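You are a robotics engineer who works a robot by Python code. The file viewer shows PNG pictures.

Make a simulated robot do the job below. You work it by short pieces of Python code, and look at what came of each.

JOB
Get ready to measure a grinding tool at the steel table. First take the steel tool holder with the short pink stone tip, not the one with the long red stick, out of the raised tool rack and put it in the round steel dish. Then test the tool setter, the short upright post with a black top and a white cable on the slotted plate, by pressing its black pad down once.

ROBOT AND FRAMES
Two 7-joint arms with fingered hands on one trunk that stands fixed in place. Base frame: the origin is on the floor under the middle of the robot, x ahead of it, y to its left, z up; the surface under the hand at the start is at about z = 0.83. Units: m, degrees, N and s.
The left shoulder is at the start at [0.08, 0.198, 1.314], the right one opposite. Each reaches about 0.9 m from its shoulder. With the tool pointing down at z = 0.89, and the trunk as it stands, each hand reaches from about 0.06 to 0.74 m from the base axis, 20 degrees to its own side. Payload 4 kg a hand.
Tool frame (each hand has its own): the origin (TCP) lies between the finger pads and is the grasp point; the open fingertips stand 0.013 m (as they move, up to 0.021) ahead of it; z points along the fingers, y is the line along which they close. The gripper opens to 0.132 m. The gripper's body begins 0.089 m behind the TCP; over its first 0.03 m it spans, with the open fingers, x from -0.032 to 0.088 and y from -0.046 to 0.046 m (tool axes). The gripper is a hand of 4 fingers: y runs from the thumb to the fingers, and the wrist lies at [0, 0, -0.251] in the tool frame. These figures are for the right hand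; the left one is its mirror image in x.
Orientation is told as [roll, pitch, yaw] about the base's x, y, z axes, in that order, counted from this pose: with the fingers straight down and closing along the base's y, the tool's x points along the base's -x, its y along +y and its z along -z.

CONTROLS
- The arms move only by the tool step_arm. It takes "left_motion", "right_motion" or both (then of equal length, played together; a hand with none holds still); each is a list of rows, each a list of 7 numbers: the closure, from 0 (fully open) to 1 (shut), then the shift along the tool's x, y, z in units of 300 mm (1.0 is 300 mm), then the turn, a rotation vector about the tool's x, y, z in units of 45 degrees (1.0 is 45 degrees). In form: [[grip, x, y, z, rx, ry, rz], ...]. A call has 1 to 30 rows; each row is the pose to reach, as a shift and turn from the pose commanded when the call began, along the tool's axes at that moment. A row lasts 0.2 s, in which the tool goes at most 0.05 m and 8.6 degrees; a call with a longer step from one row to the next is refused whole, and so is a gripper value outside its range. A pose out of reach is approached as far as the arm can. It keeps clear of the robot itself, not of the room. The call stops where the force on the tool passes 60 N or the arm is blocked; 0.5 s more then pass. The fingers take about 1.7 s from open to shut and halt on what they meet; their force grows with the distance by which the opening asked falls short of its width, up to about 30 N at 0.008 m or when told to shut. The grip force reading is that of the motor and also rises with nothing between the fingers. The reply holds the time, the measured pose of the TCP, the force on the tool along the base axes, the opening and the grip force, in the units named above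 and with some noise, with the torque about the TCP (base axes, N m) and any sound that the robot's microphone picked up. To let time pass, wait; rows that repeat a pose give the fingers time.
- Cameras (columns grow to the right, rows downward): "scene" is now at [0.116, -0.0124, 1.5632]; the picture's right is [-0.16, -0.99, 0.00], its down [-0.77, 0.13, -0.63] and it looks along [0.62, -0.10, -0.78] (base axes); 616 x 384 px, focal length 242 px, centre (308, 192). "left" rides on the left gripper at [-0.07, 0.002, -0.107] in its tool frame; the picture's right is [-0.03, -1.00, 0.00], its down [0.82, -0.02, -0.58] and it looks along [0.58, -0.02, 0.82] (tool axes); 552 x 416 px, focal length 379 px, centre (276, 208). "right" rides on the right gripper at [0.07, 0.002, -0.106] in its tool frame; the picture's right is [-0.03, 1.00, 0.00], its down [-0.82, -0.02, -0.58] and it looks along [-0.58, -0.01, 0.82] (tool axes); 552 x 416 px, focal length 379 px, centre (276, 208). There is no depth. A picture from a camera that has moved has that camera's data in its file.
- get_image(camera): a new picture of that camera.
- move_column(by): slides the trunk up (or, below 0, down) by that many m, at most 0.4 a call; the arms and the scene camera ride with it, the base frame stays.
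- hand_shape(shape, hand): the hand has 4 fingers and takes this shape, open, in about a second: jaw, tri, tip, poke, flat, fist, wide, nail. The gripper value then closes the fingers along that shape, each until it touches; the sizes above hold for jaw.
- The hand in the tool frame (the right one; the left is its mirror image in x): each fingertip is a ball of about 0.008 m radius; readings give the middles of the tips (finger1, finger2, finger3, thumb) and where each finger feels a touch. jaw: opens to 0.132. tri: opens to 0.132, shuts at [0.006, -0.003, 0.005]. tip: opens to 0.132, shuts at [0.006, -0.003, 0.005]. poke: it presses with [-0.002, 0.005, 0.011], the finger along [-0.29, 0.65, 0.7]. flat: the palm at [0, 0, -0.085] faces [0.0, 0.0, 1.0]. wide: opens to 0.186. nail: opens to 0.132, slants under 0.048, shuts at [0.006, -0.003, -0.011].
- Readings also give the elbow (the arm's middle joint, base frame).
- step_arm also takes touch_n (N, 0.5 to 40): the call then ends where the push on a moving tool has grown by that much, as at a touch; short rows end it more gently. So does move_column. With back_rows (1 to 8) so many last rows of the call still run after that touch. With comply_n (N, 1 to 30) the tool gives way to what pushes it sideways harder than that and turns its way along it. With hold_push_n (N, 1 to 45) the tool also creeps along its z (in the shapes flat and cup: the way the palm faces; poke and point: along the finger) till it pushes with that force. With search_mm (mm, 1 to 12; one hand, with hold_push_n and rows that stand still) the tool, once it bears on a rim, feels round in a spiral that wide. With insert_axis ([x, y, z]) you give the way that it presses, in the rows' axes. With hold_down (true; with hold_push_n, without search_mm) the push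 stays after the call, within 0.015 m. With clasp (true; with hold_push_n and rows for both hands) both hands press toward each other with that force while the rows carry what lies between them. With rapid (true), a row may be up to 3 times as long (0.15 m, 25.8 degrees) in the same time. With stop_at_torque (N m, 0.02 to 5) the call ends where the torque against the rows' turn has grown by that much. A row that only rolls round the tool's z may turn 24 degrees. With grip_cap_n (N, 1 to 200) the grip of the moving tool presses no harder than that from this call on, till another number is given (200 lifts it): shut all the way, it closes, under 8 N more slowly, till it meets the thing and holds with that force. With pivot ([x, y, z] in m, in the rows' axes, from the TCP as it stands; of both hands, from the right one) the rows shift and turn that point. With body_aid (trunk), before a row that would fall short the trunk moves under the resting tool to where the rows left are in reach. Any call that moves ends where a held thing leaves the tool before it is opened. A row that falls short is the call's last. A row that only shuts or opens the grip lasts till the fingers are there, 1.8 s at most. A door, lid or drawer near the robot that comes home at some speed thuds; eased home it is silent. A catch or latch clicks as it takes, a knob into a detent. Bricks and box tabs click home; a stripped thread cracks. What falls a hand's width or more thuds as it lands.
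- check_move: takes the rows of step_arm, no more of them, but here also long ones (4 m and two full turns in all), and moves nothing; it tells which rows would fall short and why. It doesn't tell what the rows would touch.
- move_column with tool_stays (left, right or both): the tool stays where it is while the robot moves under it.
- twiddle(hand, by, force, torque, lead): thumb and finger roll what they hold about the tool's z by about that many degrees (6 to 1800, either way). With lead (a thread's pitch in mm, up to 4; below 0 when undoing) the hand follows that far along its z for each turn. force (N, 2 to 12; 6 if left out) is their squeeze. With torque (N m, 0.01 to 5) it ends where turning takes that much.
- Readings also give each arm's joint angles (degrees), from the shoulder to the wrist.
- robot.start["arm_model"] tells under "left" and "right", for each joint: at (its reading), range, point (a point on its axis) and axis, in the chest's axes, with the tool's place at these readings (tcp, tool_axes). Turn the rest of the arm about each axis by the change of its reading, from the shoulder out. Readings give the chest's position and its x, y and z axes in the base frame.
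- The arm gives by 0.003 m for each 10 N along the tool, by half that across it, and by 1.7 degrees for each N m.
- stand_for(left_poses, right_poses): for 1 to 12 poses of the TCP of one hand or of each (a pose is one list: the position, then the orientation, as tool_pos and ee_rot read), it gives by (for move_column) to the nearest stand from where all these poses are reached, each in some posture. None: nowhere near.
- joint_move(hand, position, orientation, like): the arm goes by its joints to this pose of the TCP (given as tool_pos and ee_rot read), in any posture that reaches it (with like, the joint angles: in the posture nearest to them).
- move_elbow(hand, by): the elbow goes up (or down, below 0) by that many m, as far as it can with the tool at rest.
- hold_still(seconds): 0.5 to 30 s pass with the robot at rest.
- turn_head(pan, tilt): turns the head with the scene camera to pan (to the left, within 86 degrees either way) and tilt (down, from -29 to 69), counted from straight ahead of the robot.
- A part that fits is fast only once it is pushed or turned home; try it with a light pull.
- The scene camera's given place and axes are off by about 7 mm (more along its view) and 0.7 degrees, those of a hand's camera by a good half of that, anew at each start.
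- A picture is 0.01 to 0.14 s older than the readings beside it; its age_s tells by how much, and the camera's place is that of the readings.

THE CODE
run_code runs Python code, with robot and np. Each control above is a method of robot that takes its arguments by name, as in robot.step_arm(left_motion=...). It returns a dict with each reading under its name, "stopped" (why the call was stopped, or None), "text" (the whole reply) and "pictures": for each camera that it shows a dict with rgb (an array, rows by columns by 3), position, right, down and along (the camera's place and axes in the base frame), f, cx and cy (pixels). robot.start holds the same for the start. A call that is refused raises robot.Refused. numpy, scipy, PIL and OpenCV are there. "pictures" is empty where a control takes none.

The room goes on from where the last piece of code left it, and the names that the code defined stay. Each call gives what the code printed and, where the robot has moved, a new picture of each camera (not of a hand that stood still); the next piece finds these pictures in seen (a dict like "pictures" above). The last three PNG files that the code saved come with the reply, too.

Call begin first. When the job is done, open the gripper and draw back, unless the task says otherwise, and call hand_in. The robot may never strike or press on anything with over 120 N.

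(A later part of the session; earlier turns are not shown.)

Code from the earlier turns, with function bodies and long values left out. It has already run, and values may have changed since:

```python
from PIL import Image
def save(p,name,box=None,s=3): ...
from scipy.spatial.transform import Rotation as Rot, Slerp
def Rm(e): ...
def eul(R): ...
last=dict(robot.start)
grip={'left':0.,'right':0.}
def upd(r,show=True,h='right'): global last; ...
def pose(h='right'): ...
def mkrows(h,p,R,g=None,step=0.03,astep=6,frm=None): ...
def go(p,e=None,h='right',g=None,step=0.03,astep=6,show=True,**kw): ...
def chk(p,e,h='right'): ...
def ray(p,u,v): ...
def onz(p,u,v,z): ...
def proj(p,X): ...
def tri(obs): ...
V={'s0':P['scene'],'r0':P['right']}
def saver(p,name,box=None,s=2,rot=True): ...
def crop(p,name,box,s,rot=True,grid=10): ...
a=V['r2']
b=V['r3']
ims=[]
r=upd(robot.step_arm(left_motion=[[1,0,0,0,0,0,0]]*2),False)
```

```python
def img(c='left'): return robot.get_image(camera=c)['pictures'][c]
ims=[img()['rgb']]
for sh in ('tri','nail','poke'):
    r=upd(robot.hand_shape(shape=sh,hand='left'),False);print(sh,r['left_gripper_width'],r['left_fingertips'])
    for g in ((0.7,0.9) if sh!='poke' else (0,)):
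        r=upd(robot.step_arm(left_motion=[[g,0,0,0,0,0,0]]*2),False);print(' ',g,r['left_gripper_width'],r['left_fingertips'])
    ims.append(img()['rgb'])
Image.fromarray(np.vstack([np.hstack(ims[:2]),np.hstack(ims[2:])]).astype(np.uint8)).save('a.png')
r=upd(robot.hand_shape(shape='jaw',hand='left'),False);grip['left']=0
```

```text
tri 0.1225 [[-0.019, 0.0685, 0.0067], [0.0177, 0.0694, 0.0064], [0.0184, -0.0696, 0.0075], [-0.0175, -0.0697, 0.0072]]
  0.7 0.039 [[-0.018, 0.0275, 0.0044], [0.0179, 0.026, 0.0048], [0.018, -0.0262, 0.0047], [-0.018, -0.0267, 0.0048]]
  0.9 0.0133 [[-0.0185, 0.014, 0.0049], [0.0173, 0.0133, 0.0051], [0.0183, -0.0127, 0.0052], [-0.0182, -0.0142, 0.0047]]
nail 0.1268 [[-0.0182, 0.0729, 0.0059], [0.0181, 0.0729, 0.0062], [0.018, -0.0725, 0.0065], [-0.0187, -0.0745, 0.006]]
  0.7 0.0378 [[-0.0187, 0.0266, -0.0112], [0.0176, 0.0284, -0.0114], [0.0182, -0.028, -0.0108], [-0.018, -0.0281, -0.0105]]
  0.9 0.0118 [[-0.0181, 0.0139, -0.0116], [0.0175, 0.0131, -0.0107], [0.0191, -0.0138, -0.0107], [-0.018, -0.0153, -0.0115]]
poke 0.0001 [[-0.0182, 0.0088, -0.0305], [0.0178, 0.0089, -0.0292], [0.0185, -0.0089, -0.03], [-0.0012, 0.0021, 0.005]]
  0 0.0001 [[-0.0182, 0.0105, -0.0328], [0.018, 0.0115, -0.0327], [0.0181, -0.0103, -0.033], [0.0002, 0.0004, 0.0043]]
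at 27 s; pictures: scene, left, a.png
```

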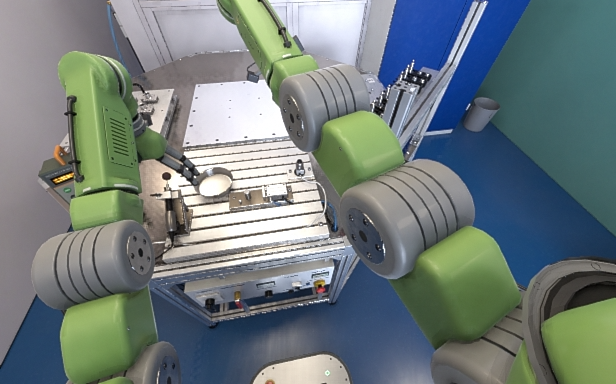

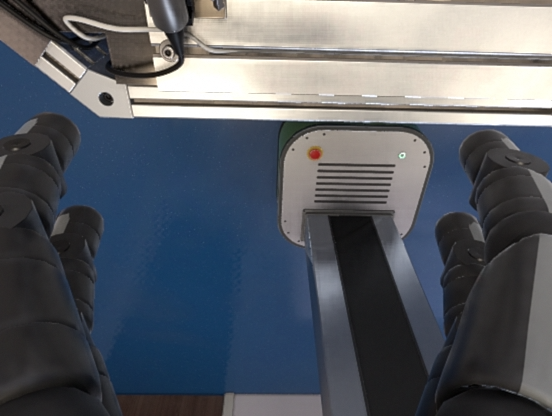

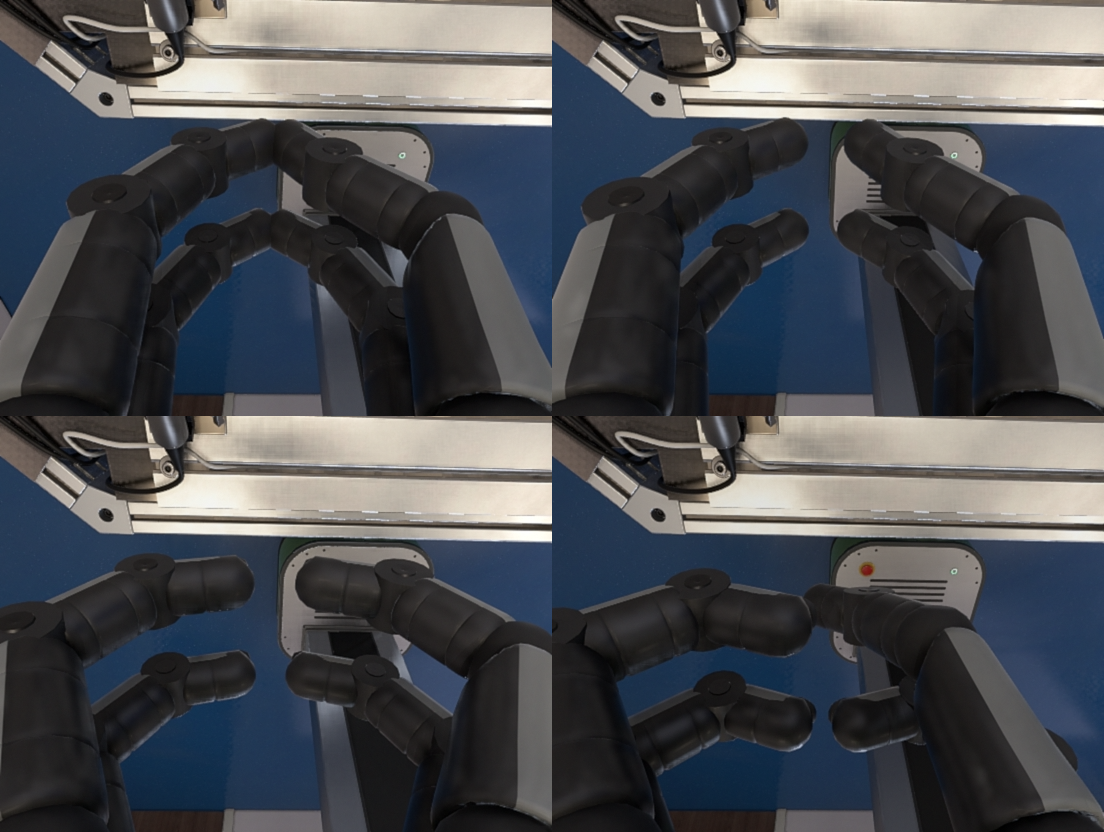

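```python
r=go([0.60,-0.06,1.15],[0,0,-30])
chk([0.34,-0.13,1.08],[0,0,0])
r=go([0.34,-0.13,1.08],[0,0,0])
chk([0.25,-0.36,1.08],[0,0,-30])
```

```text
stopped None {'tool_pos': [0.5964, -0.0608, 1.1505], 'ee_rot': [0.2, -0.3, -29.8], 'wrist_force': [-0.1, 0.4, 0.2], 'torque': [-0.01, -0.01, -0.01], 'gripper_width': 0.1318, 'grip_force': 0.0, 'shape': 'jaw', 'joint angles': [-14.9, 39.0, 75.4, 4.5, 104.5, 165.1, 59.3], 'elbow': [0.3144, -0.1334, 1.2875], "right joints allow a turn about the tool's z of": [110.0, -240.0]}
right hand would fall short: row 1, 2, 3, 4, 5, 6 (row 1: joint 4, 6 at its end (1 is at the shoulder); short by 0.024 m and 3.0 degrees; no clear posture reaches the last pose from here; it does with the tool turned by [0.0, -30.0, 0.0] degrees about the base axes; with body_aid the robot looks for a place from which the rows are in reach)
right fingertips at the last pose, as now bent (base frame): [[0.322, -0.056, 1.075], [0.358, -0.056, 1.075], [0.358, -0.204, 1.074], [0.322, -0.204, 1.075]]
stopped None {'tool_pos': [0.5744, -0.0675, 1.1406], 'ee_rot': [0.2, -0.3, -26.9], 'wrist_force': [-0.5, 0.9, -0.1], 'torque': [0.02, -0.01, -0.03], 'gripper_width': 0.1318, 'grip_force': 0.1, 'shape': 'jaw', 'joint angles': [-14.8, 30.2, 85.9, 2.7, 104.7, 164.9, 56.6], 'elbow': [0.2927, -0.1391, 1.2756], 'right hand out of reach, approached as far as the arm can': 'row 2 (row 2: joint 4, 6 at its end (1 is at the shoulder); short by 0.029 m and 3.0 degrees)', "right joints allow a turn about the tool's z of": [110.0, -230.0]}
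right hand would fall short: row 1, 2, 3, 4, 5, 6, 7, 8, 9 (row 1: joint 4, 6 at its end (1 is at the shoulder); short by 0.037 m and 0.0 degrees; no clear posture reaches the last pose from here; it does with the tool turned by [-15.0, -26.0, 0.0] degrees about the base axes; with body_aid the robot looks for a place from which the rows are in reach)
right fingertips at the last pose, as now bent (base frame): [[0.27, -0.287, 1.074], [0.301, -0.305, 1.074], [0.227, -0.433, 1.073], [0.196, -0.415, 1.073]]
at 30 s; pictures: scene, right
```

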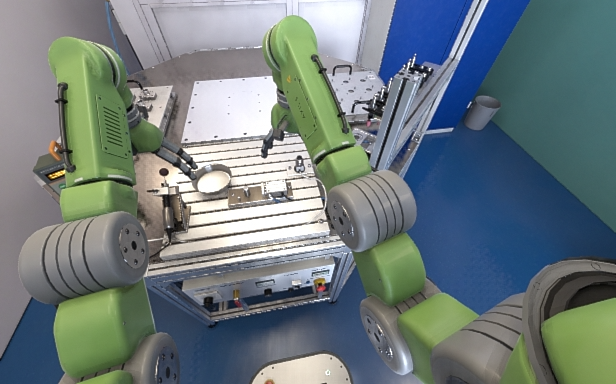

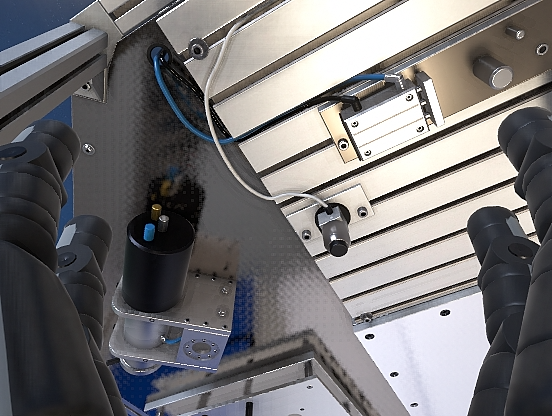

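```python
V['r4']=seen['right']
from scipy.optimize import least_squares
AM=robot.start['arm_model']
def fk(h,q,chest=None):
    m=AM[h];R=np.eye(3);t=np.zeros(3);pts=[]
    for i in range(7):
        p=np.array(m['point'][i]);a=np.array(m['axis'][i]);a=a/np.linalg.norm(a)
        pts.append(R@p+t)
        Ri=Rot.from_rotvec(a*np.radians(q[i]-m['at'][i])).as_matrix()
        t=R@(p-Ri@p)+t;R=R@Ri
    c=np.array(last['chest position']) if chest is None else np.array(chest)
    C=np.array(robot.start['chest axes']).T
    T=C@(R@np.array(m['tcp'])+t)+c
    return T,C@R@np.array(m['tool_axes']).T,np.array([C@p+c for p in pts])
def ik(h,p,R,q0,chest=None,w=0.0003):
    lo,hi=np.array(AM[h]['range']).T;q0=np.clip(q0,lo+1e-3,hi-1e-3)
    def f(q):
        T,Rr,_=fk(h,q,chest)
        return np.r_[(T-p)*10,Rot.from_matrix(Rr@R.T).as_rotvec()*3,(q-q0)*w]
    s=least_squares(f,q0,bounds=(lo,hi));return s.x,np.linalg.norm(s.fun[:3])/10,np.degrees(np.linalg.norm(s.fun[3:6])/3)
print(last['chest position'])
T,Rr,pts=fk('right',last['right_joint angles']);print(T,eul(Rr));print(pts)
q=np.array(last['right_joint angles'])
for p,e in [([0.60,-0.07,1.08],[0,-25,0]),([0.52,-0.08,1.02],[0,-30,10]),([0.44,-0.09,0.98],[0,-30,20]),([0.38,-0.12,0.95],[0,-25,20]),([0.36,-0.22,0.93],[0,-20,0]),([0.30,-0.38,0.93],[0,-20,-40])]:
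    q,a,b=ik('right',np.array(p),Rm(e),q);print(p,e,q.round(),round(a,4),round(b,1),fk('right',q)[2][[2,3,5]].round(2).tolist())
```

```text
[0.004, 0.0005, 1.3167]
[ 0.5691 -0.0691  1.1419] [  0.2505  -0.4634 -27.0323]
[[ 0.0794 -0.1979  1.4169]
 [ 0.0793 -0.1979  1.3169]
 [ 0.161  -0.1763  1.1717]
 [ 0.2915 -0.1419  1.2779]
 [ 0.3911 -0.1155  1.2933]
 [ 0.5668 -0.0692  1.3933]
 [ 0.5675 -0.0691  1.3233]]
[0.6, -0.07, 1.08] [0, -25, 0] [-17.  -2.  83.  45. 128. 127.  59.] 0.0 0.0 [[0.07, -0.2, 1.15], [0.24, -0.15, 1.16], [0.49, -0.07, 1.31]]
[0.52, -0.08, 1.02] [0, -30, 10] [-17. -32.  81.  76. 137. 117.  56.] 0.0 0.0 [[-0.01, -0.22, 1.17], [0.14, -0.18, 1.09], [0.4, -0.1, 1.24]]
[0.44, -0.09, 0.98] [0, -30, 20] [-15. -51.  74.  97. 146. 111.  50.] 0.0 0.0 [[-0.05, -0.23, 1.21], [0.05, -0.21, 1.07], [0.32, -0.13, 1.2]]
[0.38, -0.12, 0.95] [0, -25, 20] [-12. -62.  71. 107. 147. 111.  47.] 0.0 0.0 [[-0.07, -0.23, 1.24], [-0.0, -0.22, 1.08], [0.28, -0.16, 1.18]]
[0.36, -0.22, 0.93] [0, -20, 0] [  6. -65.  71. 107. 145. 113.  47.] 0.0 0.0 [[-0.07, -0.18, 1.25], [-0.02, -0.19, 1.08], [0.27, -0.22, 1.17]]
[0.3, -0.38, 0.93] [0, -20, -40] [ 39. -64.  71. 106. 142. 114.  53.] 0.0 0.0 [[-0.04, -0.1, 1.24], [0.01, -0.14, 1.08], [0.23, -0.32, 1.17]]
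at 30 s; pictures: none, as the robot has not moved
```

```python
def chk(p,e,h='right'):
    R=Rm(e) if np.ndim(e)==1 else e
    rows=mkrows(h,p,R,None,0.03,6)
    if len(rows)>30: rows=mkrows(h,p,R,None,0.05,8.5)
    t=robot.check_move(**{h+'_motion':[list(map(float,x)) for x in rows[:30]]})['text'];print(t.split('\n')[0]);return t.startswith('every row')
for p,e in [([0.60,-0.07,1.10],[0,-25,0]),([0.52,-0.07,1.04],[0,-30,10]),([0.45,-0.09,1.0],[0,-30,20])]:
    if not chk(p,e): break
    go(p,e)
chk([0.38,-0.12,0.96],[0,-25,20])
```

```text
every row is in reach
stopped None {'tool_pos': [0.5994, -0.0703, 1.0999], 'ee_rot': [0.1, -25.1, -0.3], 'wrist_force': [-0.7, -0.5, -0.5], 'torque': [0.01, 0.0, 0.0], 'gripper_width': 0.1318, 'grip_force': 0.1, 'shape': 'jaw', 'joint angles': [-17.3, -1.0, 85.0, 45.0, 124.0, 132.1, 55.6], 'elbow': [0.2414, -0.1467, 1.1639], "right joints allow a turn about the tool's z of": [140.0, -230.0]}
every row is in reach
stopped None {'tool_pos': [0.5206, -0.072, 1.04], 'ee_rot': [0.1, -29.9, 10.1], 'wrist_force': [0.7, -0.2, 1.1], 'torque': [-0.03, 0.05, -0.01], 'gripper_width': 0.1318, 'grip_force': 0.1, 'shape': 'jaw', 'joint angles': [-18.0, -30.3, 84.0, 75.7, 133.2, 123.5, 53.2], 'elbow': [0.1466, -0.1777, 1.0927], "right joints allow a turn about the tool's z of": [150.0, -230.0]}
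every row is in reach
stopped None {'tool_pos': [0.4474, -0.0899, 0.9997], 'ee_rot': [0.1, -30.3, 19.9], 'wrist_force': [-0.3, 0.3, 0.9], 'torque': [0.01, -0.04, 0.0], 'gripper_width': 0.1318, 'grip_force': 0.1, 'shape': 'jaw', 'joint angles': [-14.5, -48.7, 77.8, 96.6, 143.4, 117.3, 46.2], 'elbow': [0.0665, -0.2001, 1.0699], "right joints allow a turn about the tool's z of": [160.0, -220.0]}
every row is in reach
at 35 s; pictures: scene, right
```

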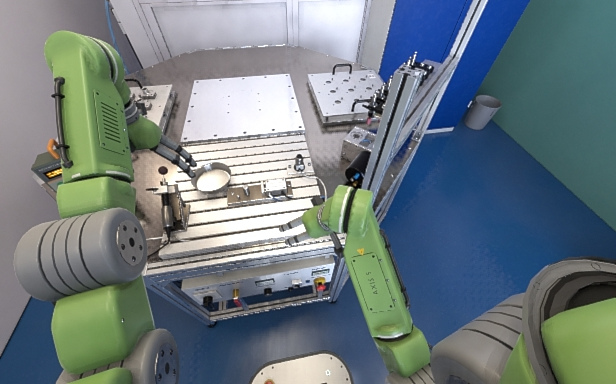

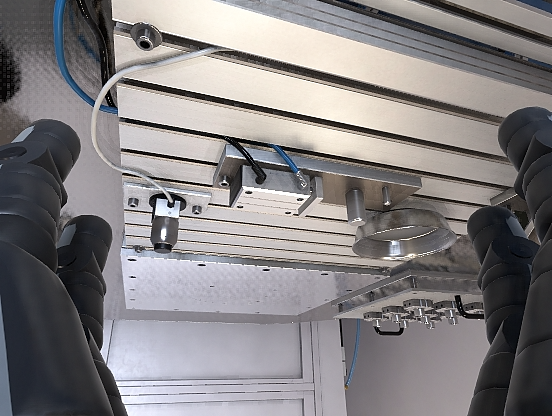

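```python
V['r5']=seen['right'];V['s5']=seen['scene']
for p,e in [([0.37,-0.12,0.97],[0,-25,20]),([0.33,-0.22,0.95],[0,-20,0]),([0.27,-0.38,0.96],[0,-20,-40])]:
    if not chk(p,e): break
    go(p,e)
crop(V['r5'],'a.png',(110,170,470,290),3.5)
def Rz(a): return Rot.from_euler('z',a,degrees=True).as_matrix()
print(last['left_joint angles'],last['chest position'])
H=np.array([0.698,-0.310,1.1765])
for roll in (0,180):
  q=np.array(last['left_joint angles'])
  for p,e in [([0.66,0.15,1.15],[0,-40,-20]),([0.67,-0.05,1.2],[0,-70,-50]),([0.67,-0.2,1.2],[0,-85,-70]),(H,[0,-90,-75])]:
    R=Rm(e)@Rz(roll)
    q,a,b=ik('left',np.array(p),R,q);print(roll,p,e,q.round(),round(a,4),round(b,1),fk('left',q)[2][[2,3,5]].round(2).tolist())
```

```text
every row is in reach
stopped None {'tool_pos': [0.3713, -0.1193, 0.9709], 'ee_rot': [-0.2, -24.8, 20.1], 'wrist_force': [0.2, 1.2, 0.3], 'torque': [0.02, 0.03, -0.01], 'gripper_width': 0.1318, 'grip_force': 0.0, 'shape': 'jaw', 'joint angles': [-12.7, -55.6, 66.3, 115.4, 138.0, 126.6, 39.1], 'elbow': [0.008, -0.2126, 1.049], "right joints allow a turn about the tool's z of": [160.0, -210.0]}
every row is in reach
stopped None {'tool_pos': [0.3307, -0.2197, 0.9494], 'ee_rot': [0.2, -20.1, -0.2], 'wrist_force': [-0.1, -0.1, 0.0], 'torque': [0.03, 0.01, -0.01], 'gripper_width': 0.1318, 'grip_force': 0.2, 'shape': 'jaw', 'joint angles': [7.8, -38.9, 33.7, 137.6, 123.5, 147.2, 24.3], 'elbow': [-0.0023, -0.1869, 1.0065], "right joints allow a turn about the tool's z of": [160.0, 0.0]}
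every row is in reach
stopped None {'tool_pos': [0.269, -0.3801, 0.9599], 'ee_rot': [-0.4, -20.0, -39.8], 'wrist_force': [-0.1, -0.9, 0.1], 'torque': [0.0, 0.04, -0.02], 'gripper_width': 0.1318, 'grip_force': 0.1, 'shape': 'jaw', 'joint angles': [46.0, -38.9, 39.2, 133.8, 119.0, 151.6, 21.9], 'elbow': [0.0316, -0.149, 1.0102], "right joints allow a turn about the tool's z of": [160.0, 0.0]}
[7.1, 27.6, 87.7, 2.9, 105.2, 164.5, -171.9] [0.0017, -0.0002, 1.3087]
0 [0.66, 0.15, 1.15] [0, -40, -20] [   1.    5.   78.   50.  154.  117. -145.] 0.0 0.0 [[0.09, 0.2, 1.14], [0.26, 0.2, 1.16], [0.51, 0.21, 1.34]]
0 [0.67, -0.05, 1.2] [0, -70, -50] [ -16.   47.  -12.  118.  164.  114. -142.] 0.0289 11.8 [[0.2, 0.16, 1.19], [0.32, 0.13, 1.08], [0.48, 0.08, 1.33]]
0 [0.67, -0.2, 1.2] [0, -85, -70] [ -34.   48.  -12.  111.  164.   93. -130.] 0.0681 27.8 [[0.18, 0.13, 1.2], [0.29, 0.06, 1.08], [0.45, -0.05, 1.32]]
0 [ 0.698  -0.31    1.1765] [0, -90, -75] [-25.  73. -26.  50.  99. -58.  25.] 0.0001 0.0 [[0.22, 0.13, 1.26], [0.36, 0.06, 1.17], [0.63, -0.07, 1.18]]
180 [0.66, 0.15, 1.15] [0, -40, -20] [  1.  15.  56.  71. 147. 130.  30.] 0.0 0.0 [[0.12, 0.2, 1.15], [0.29, 0.2, 1.13], [0.51, 0.21, 1.34]]
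180 [0.67, -0.05, 1.2] [0, -70, -50] [-16.  47. -12. 118. 164. 114.  38.] 0.0289 11.8 [[0.2, 0.16, 1.19], [0.32, 0.13, 1.08], [0.48, 0.08, 1.33]]
180 [0.67, -0.2, 1.2] [0, -85, -70] [-34.  48. -12. 111. 164.  93.  50.] 0.0681 27.8 [[0.18, 0.13, 1.2], [0.29, 0.06, 1.08], [0.45, -0.05, 1.32]]
180 [ 0.698  -0.31    1.1765] [0, -90, -75] [-26.  96. -26.   2. 122. -61. 172.] 0.0023 0.8 [[0.23, 0.12, 1.33], [0.38, 0.05, 1.3], [0.63, -0.07, 1.17]]
at 41 s; pictures: scene, right, a.png
```

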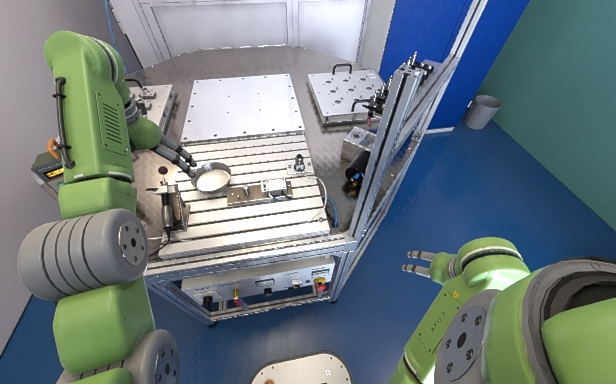

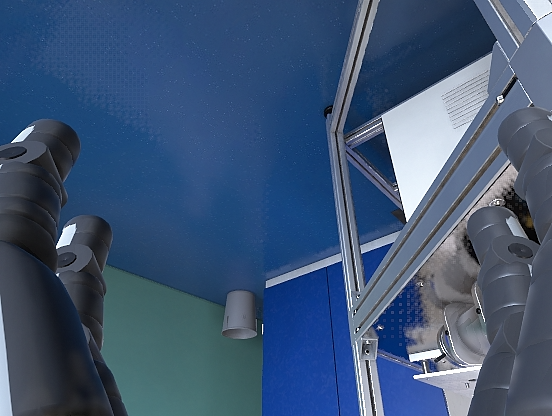

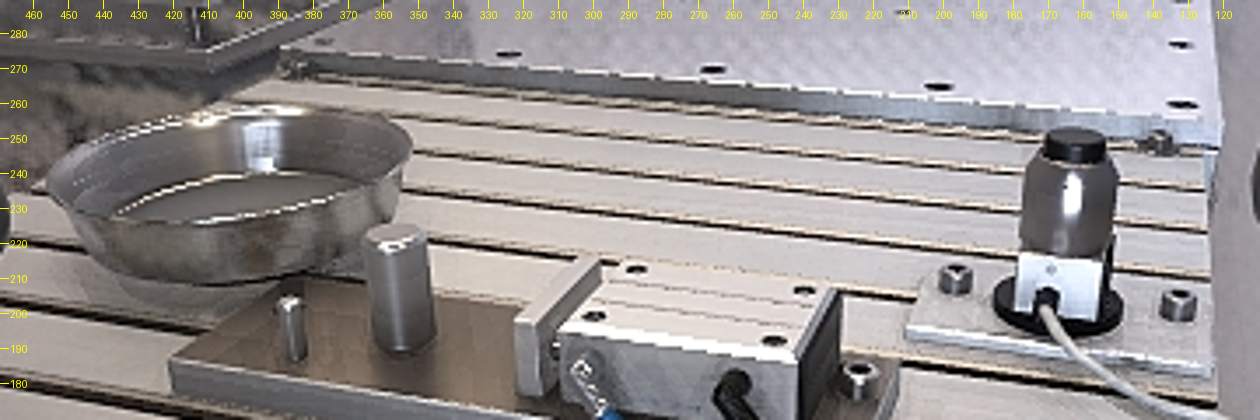

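```python
def sols(h,p,R,chest=None,n=30,seed=0):
    rng=np.random.default_rng(seed);lo,hi=np.array(AM[h]['range']).T;out=[]
    for i in range(n):
        q0=rng.uniform(lo,hi);q0[0]=0
        q,a,b=ik(h,np.array(p),R,q0,chest,w=0.0001)
        if a<0.001 and b<0.5: out.append(q)
    return out
print('setter',tri([(V['r0'],214,214),(V['r1'],393,173),(V['r4'],339,249),(V['r5'],162,250.5)]))
print('dish rim centre',tri([(V['r5'],404,243),(V['s5'],211.5,177)]))
crop(V['s5'],'a.png',(130,130,260,260),8,rot=False)
for roll in (0,180):
    for q in sols('left',H,Rm([0,-90,-75])@Rz(roll),n=14): print(roll,q.round(),fk('left',q)[2][[2,3,4],2].round(2))
for al in (15,18,20,22,25):
    print(al,robot.stand_for(left_poses=[[0.82,0.26,0.85,0,-al,5]])['text'])
```

```text
setter (array([ 0.8174, -0.1145,  0.9047]), [array([0.7, 2.1]), array([-1.7, -0.6]), array([-0.4,  0.3]), array([ 0.4, -0.4])])
dish rim centre (array([0.8192, 0.2552, 0.8566]), [array([ 1.3, -0.8]), array([ 0.3, -0.5])])
0 [ -25.   56.   10.   29. -110.   58.  172.] [1.22 1.18 1.16]
0 [-25.  58.  25.   2. 110. -58.   9.] [1.22 1.24 1.19]
0 [-25.  67. -16.  47.  98. -59.  27.] [1.24 1.17 1.15]
0 [-25.  58.   4.  35.  99. -58.  25.] [1.22 1.17 1.15]
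180 [ -25.   56.   10.   29.  101.  -58. -157.] [1.22 1.18 1.16]
180 [ -25.   61.   -2.   40. -113.   59.   -5.] [1.23 1.17 1.15]
180 [ -25.   56.   12.   27. -110.   58.   -9.] [1.21 1.18 1.16]
180 [ -25.   56.   11.   28. -110.   58.   -8.] [1.22 1.18 1.16]
180 [ -25.   60.   -2.   39.   99.  -59. -154.] [1.23 1.17 1.15]
180 [ -25.   55.   20.   16.  104.  -58. -163.] [1.21 1.21 1.17]
180 [ -25.   72.  -25.   50. -112.   59.   -5.] [1.26 1.17 1.15]
180 [ -25.   68.  -18.   48. -113.   59.   -5.] [1.25 1.17 1.15]
180 [ -25.   63.   -8.   43. -113.   59.   -4.] [1.23 1.17 1.15]
15 by: None
18 by: None
20 by: None
22 by: None
25 by: None
at 41 s; pictures: scene, a.png
```

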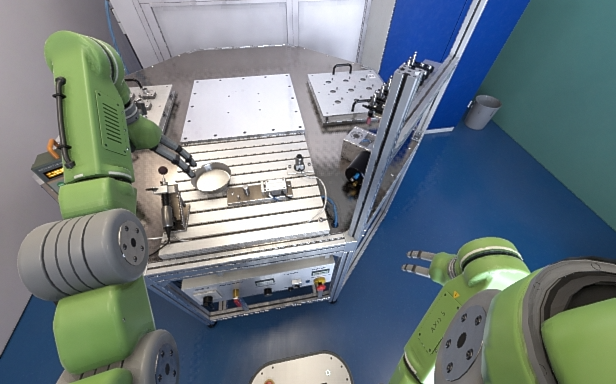

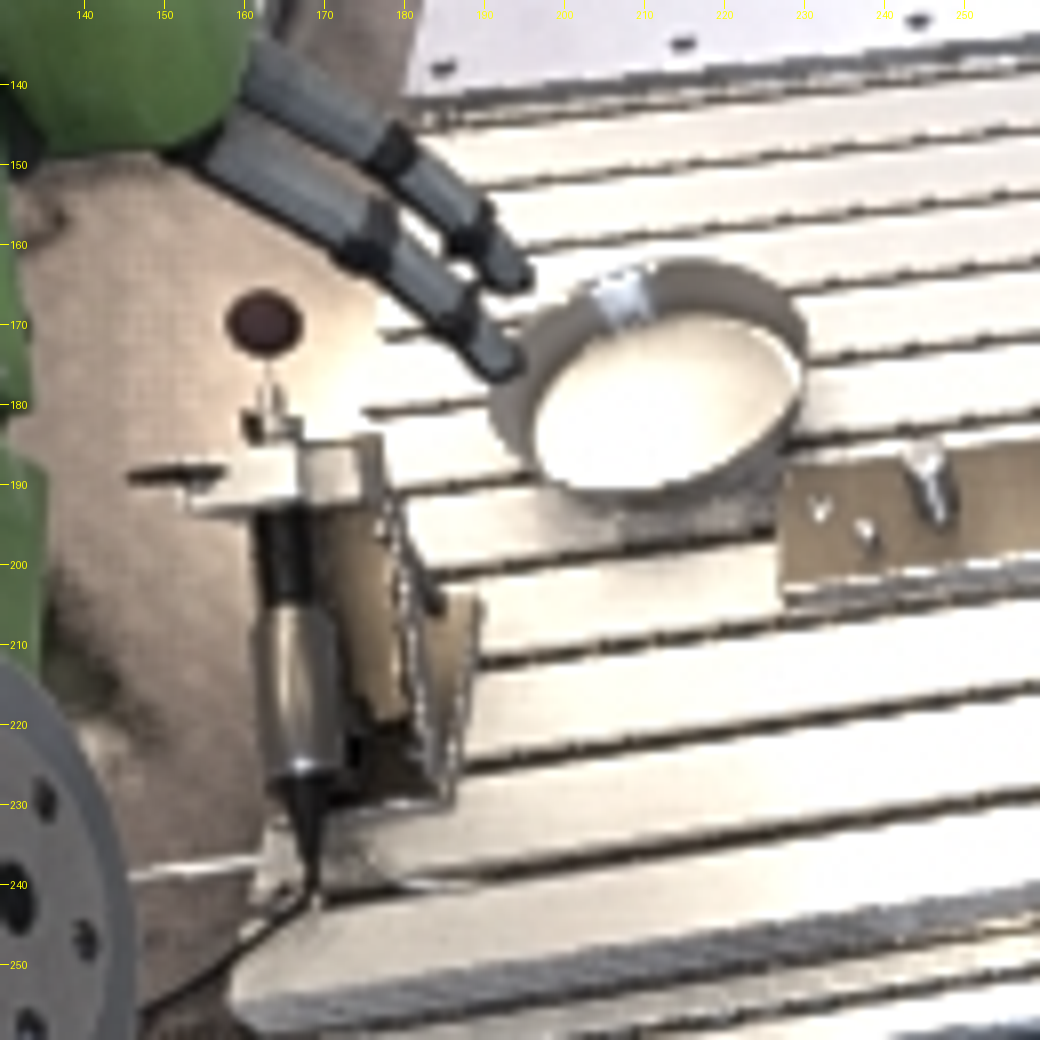

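```python
import time
t0=time.time()
for al in (24,28,32,36,40):
    print(al,[(ps,robot.stand_for(left_poses=[[0.81,0.255,0.85,0,-al,ps]])['text'][4:]) for ps in (-30,-15,0,15,30)])
print(time.time()-t0)
```

```text
24 [(-30, 'None'), (-15, 'None'), (0, 'None'), (15, 'None'), (30, 'None')]
28 [(-30, 'None'), (-15, 'None'), (0, '-0.2'), (15, 'None'), (30, 'None')]
32 [(-30, 'None'), (-15, '-0.2'), (0, '-0.2'), (15, '-0.2'), (30, 'None')]
36 [(-30, 'None'), (-15, '-0.2'), (0, '-0.2'), (15, '-0.2'), (30, '-0.2')]
40 [(-30, '-0.2'), (-15, '-0.2'), (0, '-0.2'), (15, '-0.2'), (30, '-0.2')]
5.250704050064087
at 41 s; pictures: scene
```

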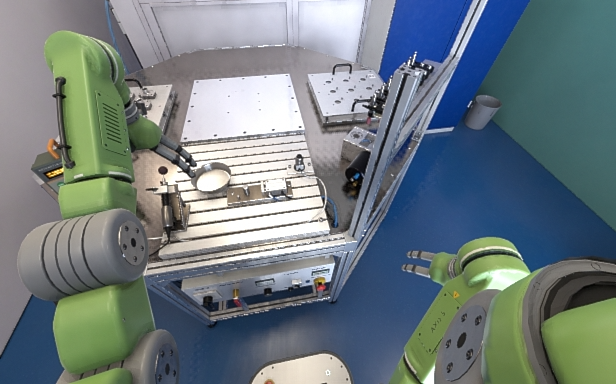

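```python
q=np.array([-25,58,4,35,99,-58,25.])
for p,e in [(H,[0,-90,-75]),([0.68,-0.25,1.25],[0,-65,-70]),([0.72,-0.12,1.24],[0,-75,-60]),([0.76,0.02,1.22],[0,-70,-40]),([0.78,0.1,1.18],[0,-60,-20]),([0.78,0.25,1.1],[0,-35,0])]:
    q,a,b=ik('left',np.array(p),Rm(e),q);print(p,e,q.round(),round(a,4),round(b,1),fk('left',q)[2][[2,3,5]].round(2).tolist())
```

```text
[ 0.698  -0.31    1.1765] [0, -90, -75] [-25.  58.   4.  35. 100. -58.  25.] 0.0 0.0 [[0.21, 0.14, 1.22], [0.36, 0.06, 1.17], [0.63, -0.07, 1.18]]
[0.68, -0.25, 1.25] [0, -65, -70] [-24.  51.  31.  42.  69. -87.  77.] 0.0 0.0 [[0.2, 0.14, 1.2], [0.35, 0.07, 1.22], [0.6, -0.04, 1.36]]
[0.72, -0.12, 1.24] [0, -75, -60] [-12.  35.  36.  56.  74. -82.  74.] 0.0 0.0 [[0.17, 0.18, 1.17], [0.34, 0.14, 1.15], [0.6, 0.09, 1.31]]
[0.76, 0.02, 1.22] [0, -70, -40] [ -3.  28.  41.  62.  61. -83.  85.] 0.0 0.0 [[0.16, 0.19, 1.16], [0.33, 0.18, 1.13], [0.58, 0.17, 1.31]]
[0.78, 0.1, 1.18] [0, -60, -20] [ -3.  27.  42.  62.  41. -87. 102.] 0.0 0.0 [[0.15, 0.19, 1.16], [0.32, 0.19, 1.13], [0.58, 0.17, 1.31]]
[0.78, 0.25, 1.1] [0, -35, 0] [   5.   41.   37.   43.   36. -104.  118.] 0.0 0.0 [[0.19, 0.21, 1.18], [0.36, 0.22, 1.18], [0.64, 0.25, 1.31]]
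at 41 s; pictures: none, as the robot has not moved
```

```python
r=upd(robot.joint_move(hand='left',position=[0.78,0.12,1.2],orientation=[0,-60,-20],like=[-3,30,42,60,41,-87,102]),h='left')
print(r['text'][-400:])
```

```text
stopped None {'tool_pos': [0.7797, 0.1176, 1.2008], 'ee_rot': [0.0, -60.2, -20.0], 'wrist_force': [-0.5, -0.2, 0.1], 'torque': [0.0, 0.0, -0.01], 'gripper_width': 0.1315, 'grip_force': 0.1, 'shape': 'jaw', 'joint angles': [-0.4, 17.0, 82.3, 20.2, 39.6, -73.0, 90.9], 'elbow': [0.2907, 0.1935, 1.2056]}
78, 0.074, 0.0047], [-0.018, 0.0739, 0.0053], [-0.0177, -0.0748, 0.0048], [0.0174, -0.0741, 0.0054]]
right_joint angles: [45.9, -39.3, 40.0, 133.7, 118.5, 152.1, 21.5]
right_elbow: [0.0332, -0.1459, 1.0088]
trunk travel left (down, up): [-0.718, 0.122]
chest position: [0.0028, 0.0004, 1.3065]
chest axes: [[1.0, 0.0, -0.0018], [0.0, 1.0, 0.0001], [0.0018, -0.0001, 1.0]]
head pan, tilt: [-9.4, 50.6]
at 46 s; pictures: scene, left
```

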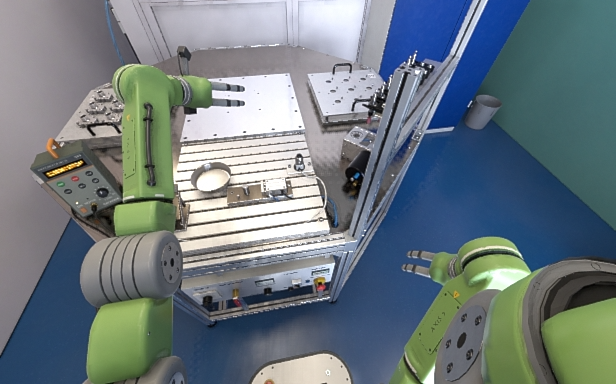

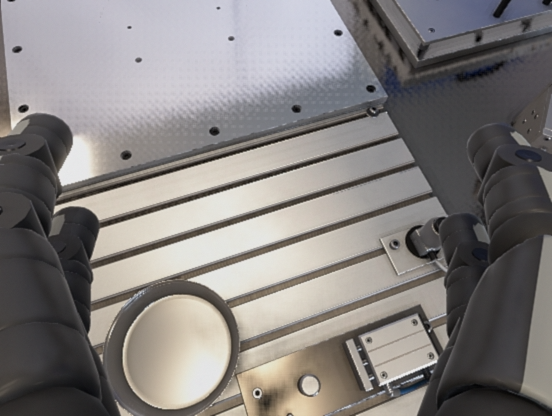

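```python
V['l1']=seen['left']
for p,e in [([0.74,-0.08,1.26],[0,-70,-55]),([0.69,-0.22,1.26],[0,-70,-65])]:
    if not chk(p,e,'left'): break
    go(p,e,'left')
p=img();V['l2']=p
c=proj(p,H);print(c)
u,v=int(c[0]),int(c[1])
crop(p,'a.png',(u-80,v-80,u+80,v+70),7,rot=False)
```

```text
every row is in reach
stopped None {'tool_pos': [0.742, -0.0797, 1.2616], 'ee_rot': [-0.3, -69.8, -54.8], 'wrist_force': [0.2, 1.0, 0.3], 'torque': [-0.04, -0.02, -0.02], 'gripper_width': 0.1315, 'grip_force': 0.0, 'shape': 'jaw', 'joint angles': [-9.1, 31.8, 70.2, 16.9, 69.8, -78.1, 68.5], 'elbow': [0.3246, 0.1585, 1.2329], "left joints allow a turn about the tool's z of": [260.0, -110.0]}
every row is in reach
stopped None {'tool_pos': [0.6883, -0.2183, 1.2583], 'ee_rot': [-0.4, -70.1, -64.6], 'wrist_force': [0.3, 0.8, 0.3], 'torque': [-0.01, 0.0, 0.0], 'gripper_width': 0.1315, 'grip_force': 0.0, 'shape': 'jaw', 'joint angles': [-21.6, 35.7, 65.4, 15.9, 67.2, -74.1, 67.4], 'elbow': [0.3164, 0.1031, 1.2387], "left joints allow a turn about the tool's z of": [250.0, -110.0]}
[321.4514 161.5438]
at 50 s; pictures: scene, left, a.png
```

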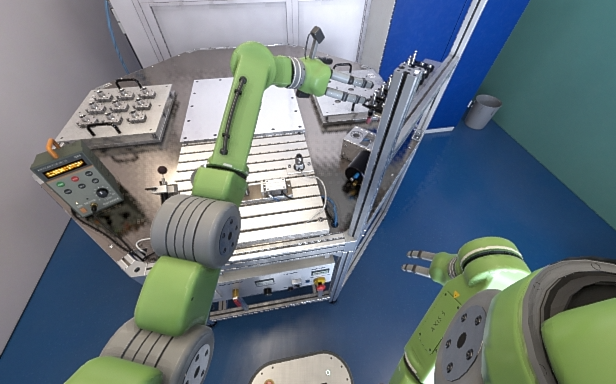

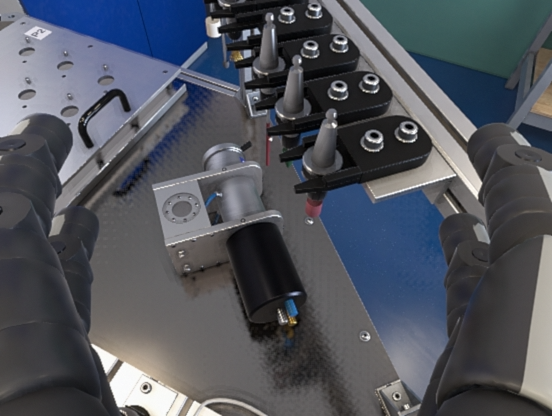

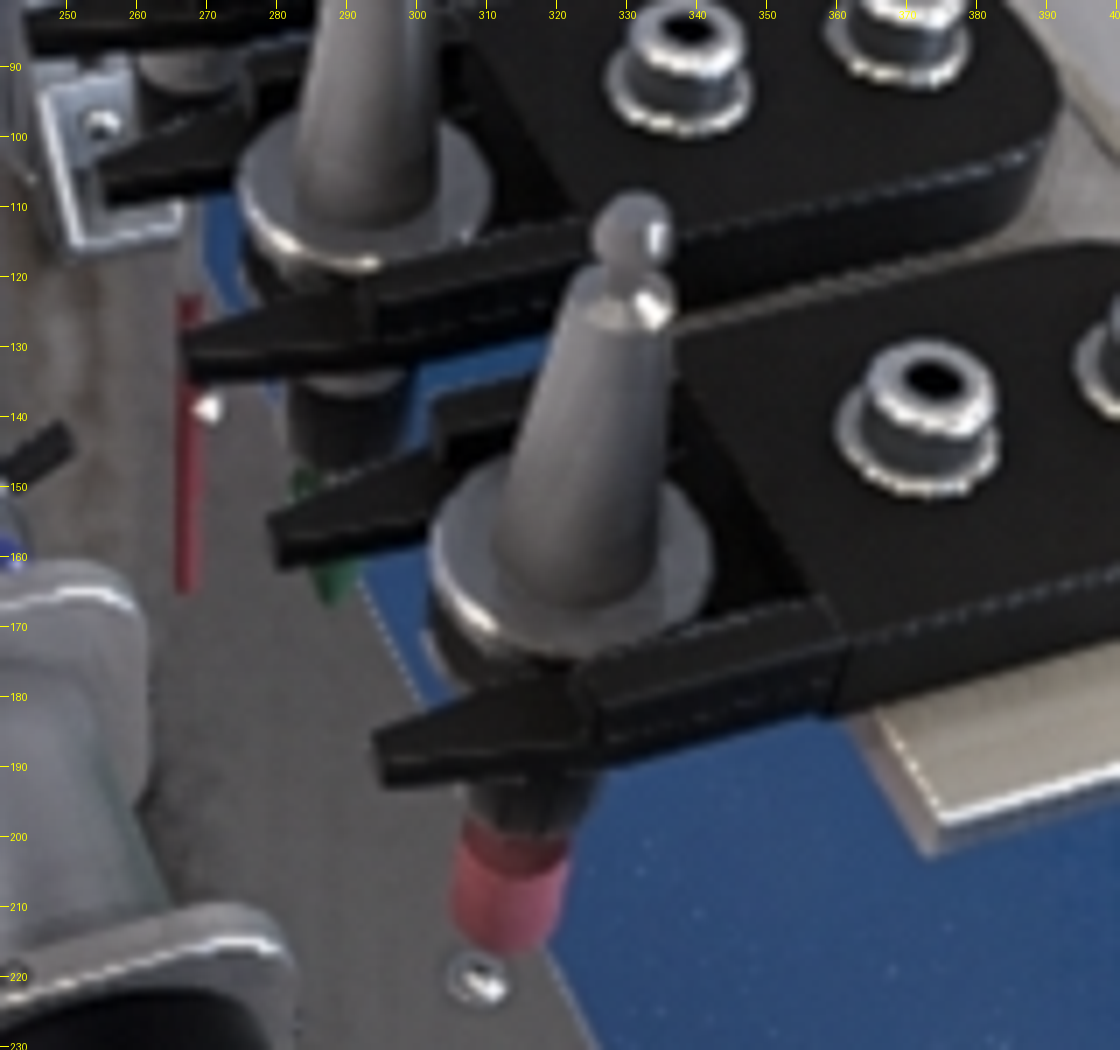

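```python
def cropg(p,name,box,s,rot=False,gam=0.55):
    q=dict(p);q['rgb']=(255*(np.asarray(p['rgb'])/255.)**gam)
    crop(q,name,box,s,rot)
cropg(V['r2'],'a.png',(175,255,265,315),12,True)
p,e=[0.735,-0.285,1.275],[0,-80,-60]
if chk(p,e,'left'): go(p,e,'left')
p=img();V['l3']=p
c=proj(p,[0.80,-0.41,1.1765]);print(c,proj(p,H))
cropg(p,'b.png',(190,30,450,330),4)
```

```text
every row is in reach
stopped None {'tool_pos': [0.7357, -0.2804, 1.2734], 'ee_rot': [-0.5, -79.7, -59.6], 'wrist_force': [-0.2, -0.8, 1.7], 'torque': [-0.03, -0.02, -0.01], 'gripper_width': 0.1315, 'grip_force': 0.1, 'shape': 'jaw', 'joint angles': [-26.3, 49.9, 44.9, 15.3, 64.4, -52.5, 56.4], 'elbow': [0.3407, 0.0673, 1.2484], "left joints allow a turn about the tool's z of": [240.0, -120.0]}
[286.4886 157.2072] [363.3741 321.4036]
at 51 s; pictures: scene, left, a.png, b.png
```

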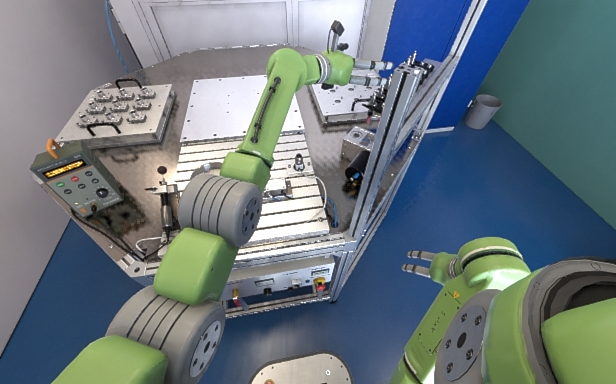

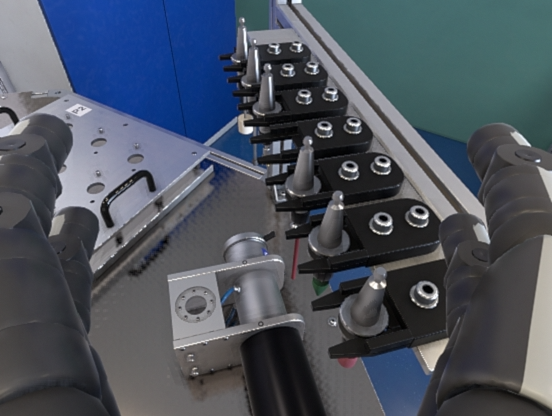

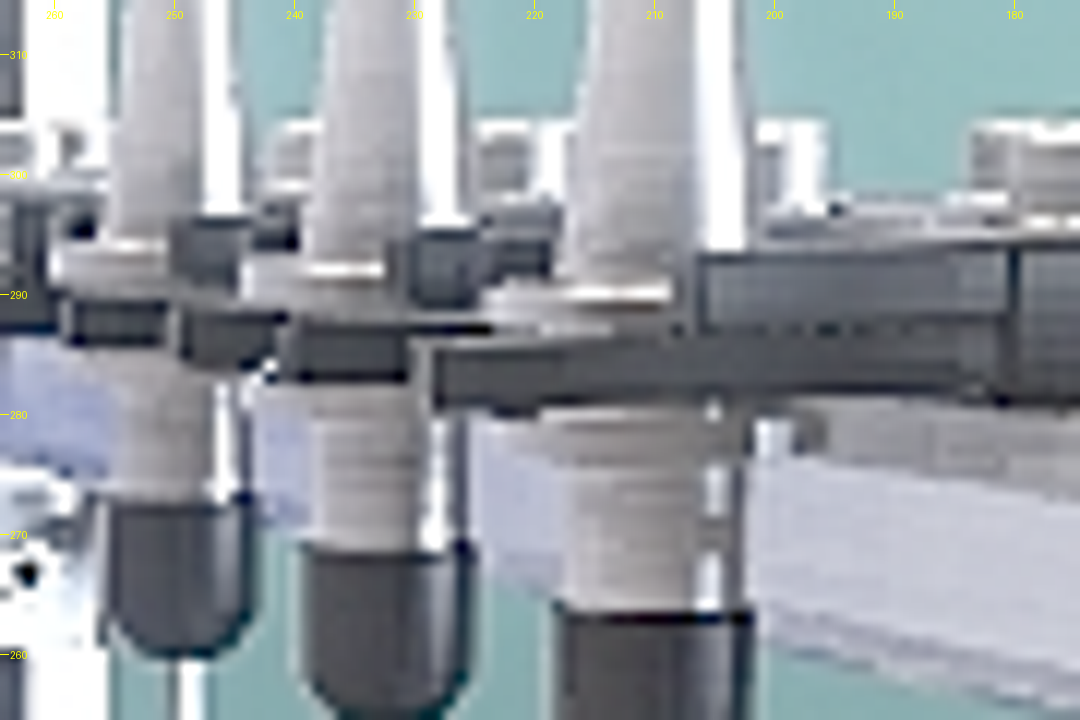

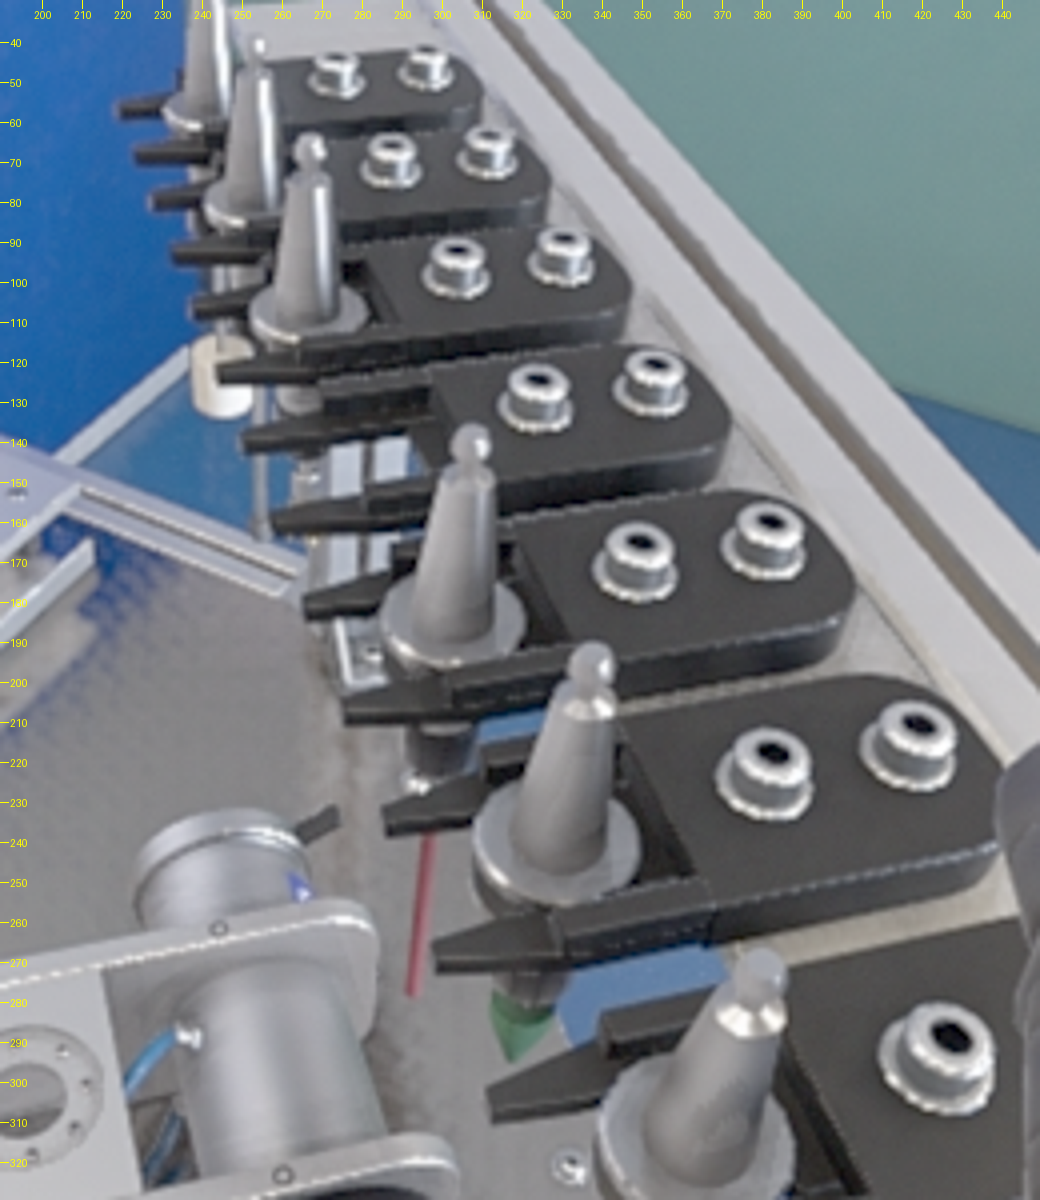

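```python
for p,e in [([0.74,-0.15,1.26],[0,-78,-55]),([0.80,0.04,1.22],[0,-75,-25])]:
    if not chk(p,e,'left'): break
    go(p,e,'left')
CAL=[]
for g in (0.0,0.4,0.7,0.85):
    r=upd(robot.step_arm(left_motion=[[g,0,0,0,0,0,0]]*4),False);grip['left']=g
    ft=np.mean([robot.hold_still(seconds=0.5)['left_fingertips'] for _ in range(2)],0)
    r=robot.get_image(camera='left');p=r['pictures']['left'];CAL.append((p,ft,pose('left')))
    print(g,ft.round(4).tolist())
Image.fromarray(np.vstack([np.hstack([c[0]['rgb'] for c in CAL[:2]]),np.hstack([c[0]['rgb'] for c in CAL[2:]])]).astype(np.uint8)).save('a.png')
for p,ft,(t,R) in CAL: print(R.T@(p['position']-t),R.T@p['right'],R.T@p['down'],R.T@p['along'])
```

```text
every row is in reach
stopped None {'tool_pos': [0.74, -0.1539, 1.2602], 'ee_rot': [1.2, -78.5, -56.0], 'wrist_force': [0.4, 1.3, 0.1], 'torque': [-0.01, 0.02, 0.02], 'gripper_width': 0.1315, 'grip_force': 0.0, 'shape': 'jaw', 'joint angles': [-16.2, 29.5, 64.5, 22.6, 66.4, -62.6, 62.7], 'elbow': [0.3196, 0.1287, 1.2062], "left joints allow a turn about the tool's z of": [250.0, -120.0]}
every row is in reach
stopped None {'tool_pos': [0.8007, 0.0407, 1.22], 'ee_rot': [-0.7, -74.6, -24.3], 'wrist_force': [0.2, -0.1, 0.4], 'torque': [0.02, -0.02, 0.05], 'gripper_width': 0.1315, 'grip_force': 0.2, 'shape': 'jaw', 'joint angles': [-6.1, 15.5, 75.5, 25.6, 40.0, -53.4, 80.4], 'elbow': [0.2893, 0.1769, 1.1846], "left joints allow a turn about the tool's z of": [260.0, -100.0]}
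0.0 [[-0.0184, 0.0745, 0.0051], [0.0183, 0.0741, 0.0051], [0.0182, -0.0742, 0.004], [-0.0188, -0.0735, 0.0052]]
0.4 [[-0.0175, 0.0467, 0.0043], [0.0181, 0.047, 0.0049], [0.0174, -0.0473, 0.0052], [-0.018, -0.0462, 0.0047]]
0.7 [[-0.018, 0.0274, 0.0054], [0.0179, 0.0273, 0.0048], [0.0176, -0.0277, 0.0052], [-0.0183, -0.0275, 0.0051]]
0.85 [[-0.0181, 0.0172, 0.0058], [0.0182, 0.0165, 0.0049], [0.0172, -0.0169, 0.005], [-0.0177, -0.018, 0.0055]]
[-0.0681  0.0012 -0.1067] [-0.0242 -0.9998 -0.0002] [ 0.8155 -0.0196 -0.5784] [ 0.5783 -0.0143  0.8158]
[-0.0682  0.0012 -0.1067] [-0.0242 -0.9998 -0.0002] [ 0.8155 -0.0196 -0.5784] [ 0.5782 -0.0142  0.8157]
[-0.0682  0.0011 -0.1067] [-0.0242 -0.9998 -0.0002] [ 0.8155 -0.0196 -0.5784] [ 0.5782 -0.0143  0.8158]
[-0.0681  0.0011 -0.1067] [-0.0243 -0.9998 -0.0001] [ 0.8155 -0.0196 -0.5784] [ 0.5783 -0.0142  0.8158]
at 66 s; pictures: scene, left, a.png
```

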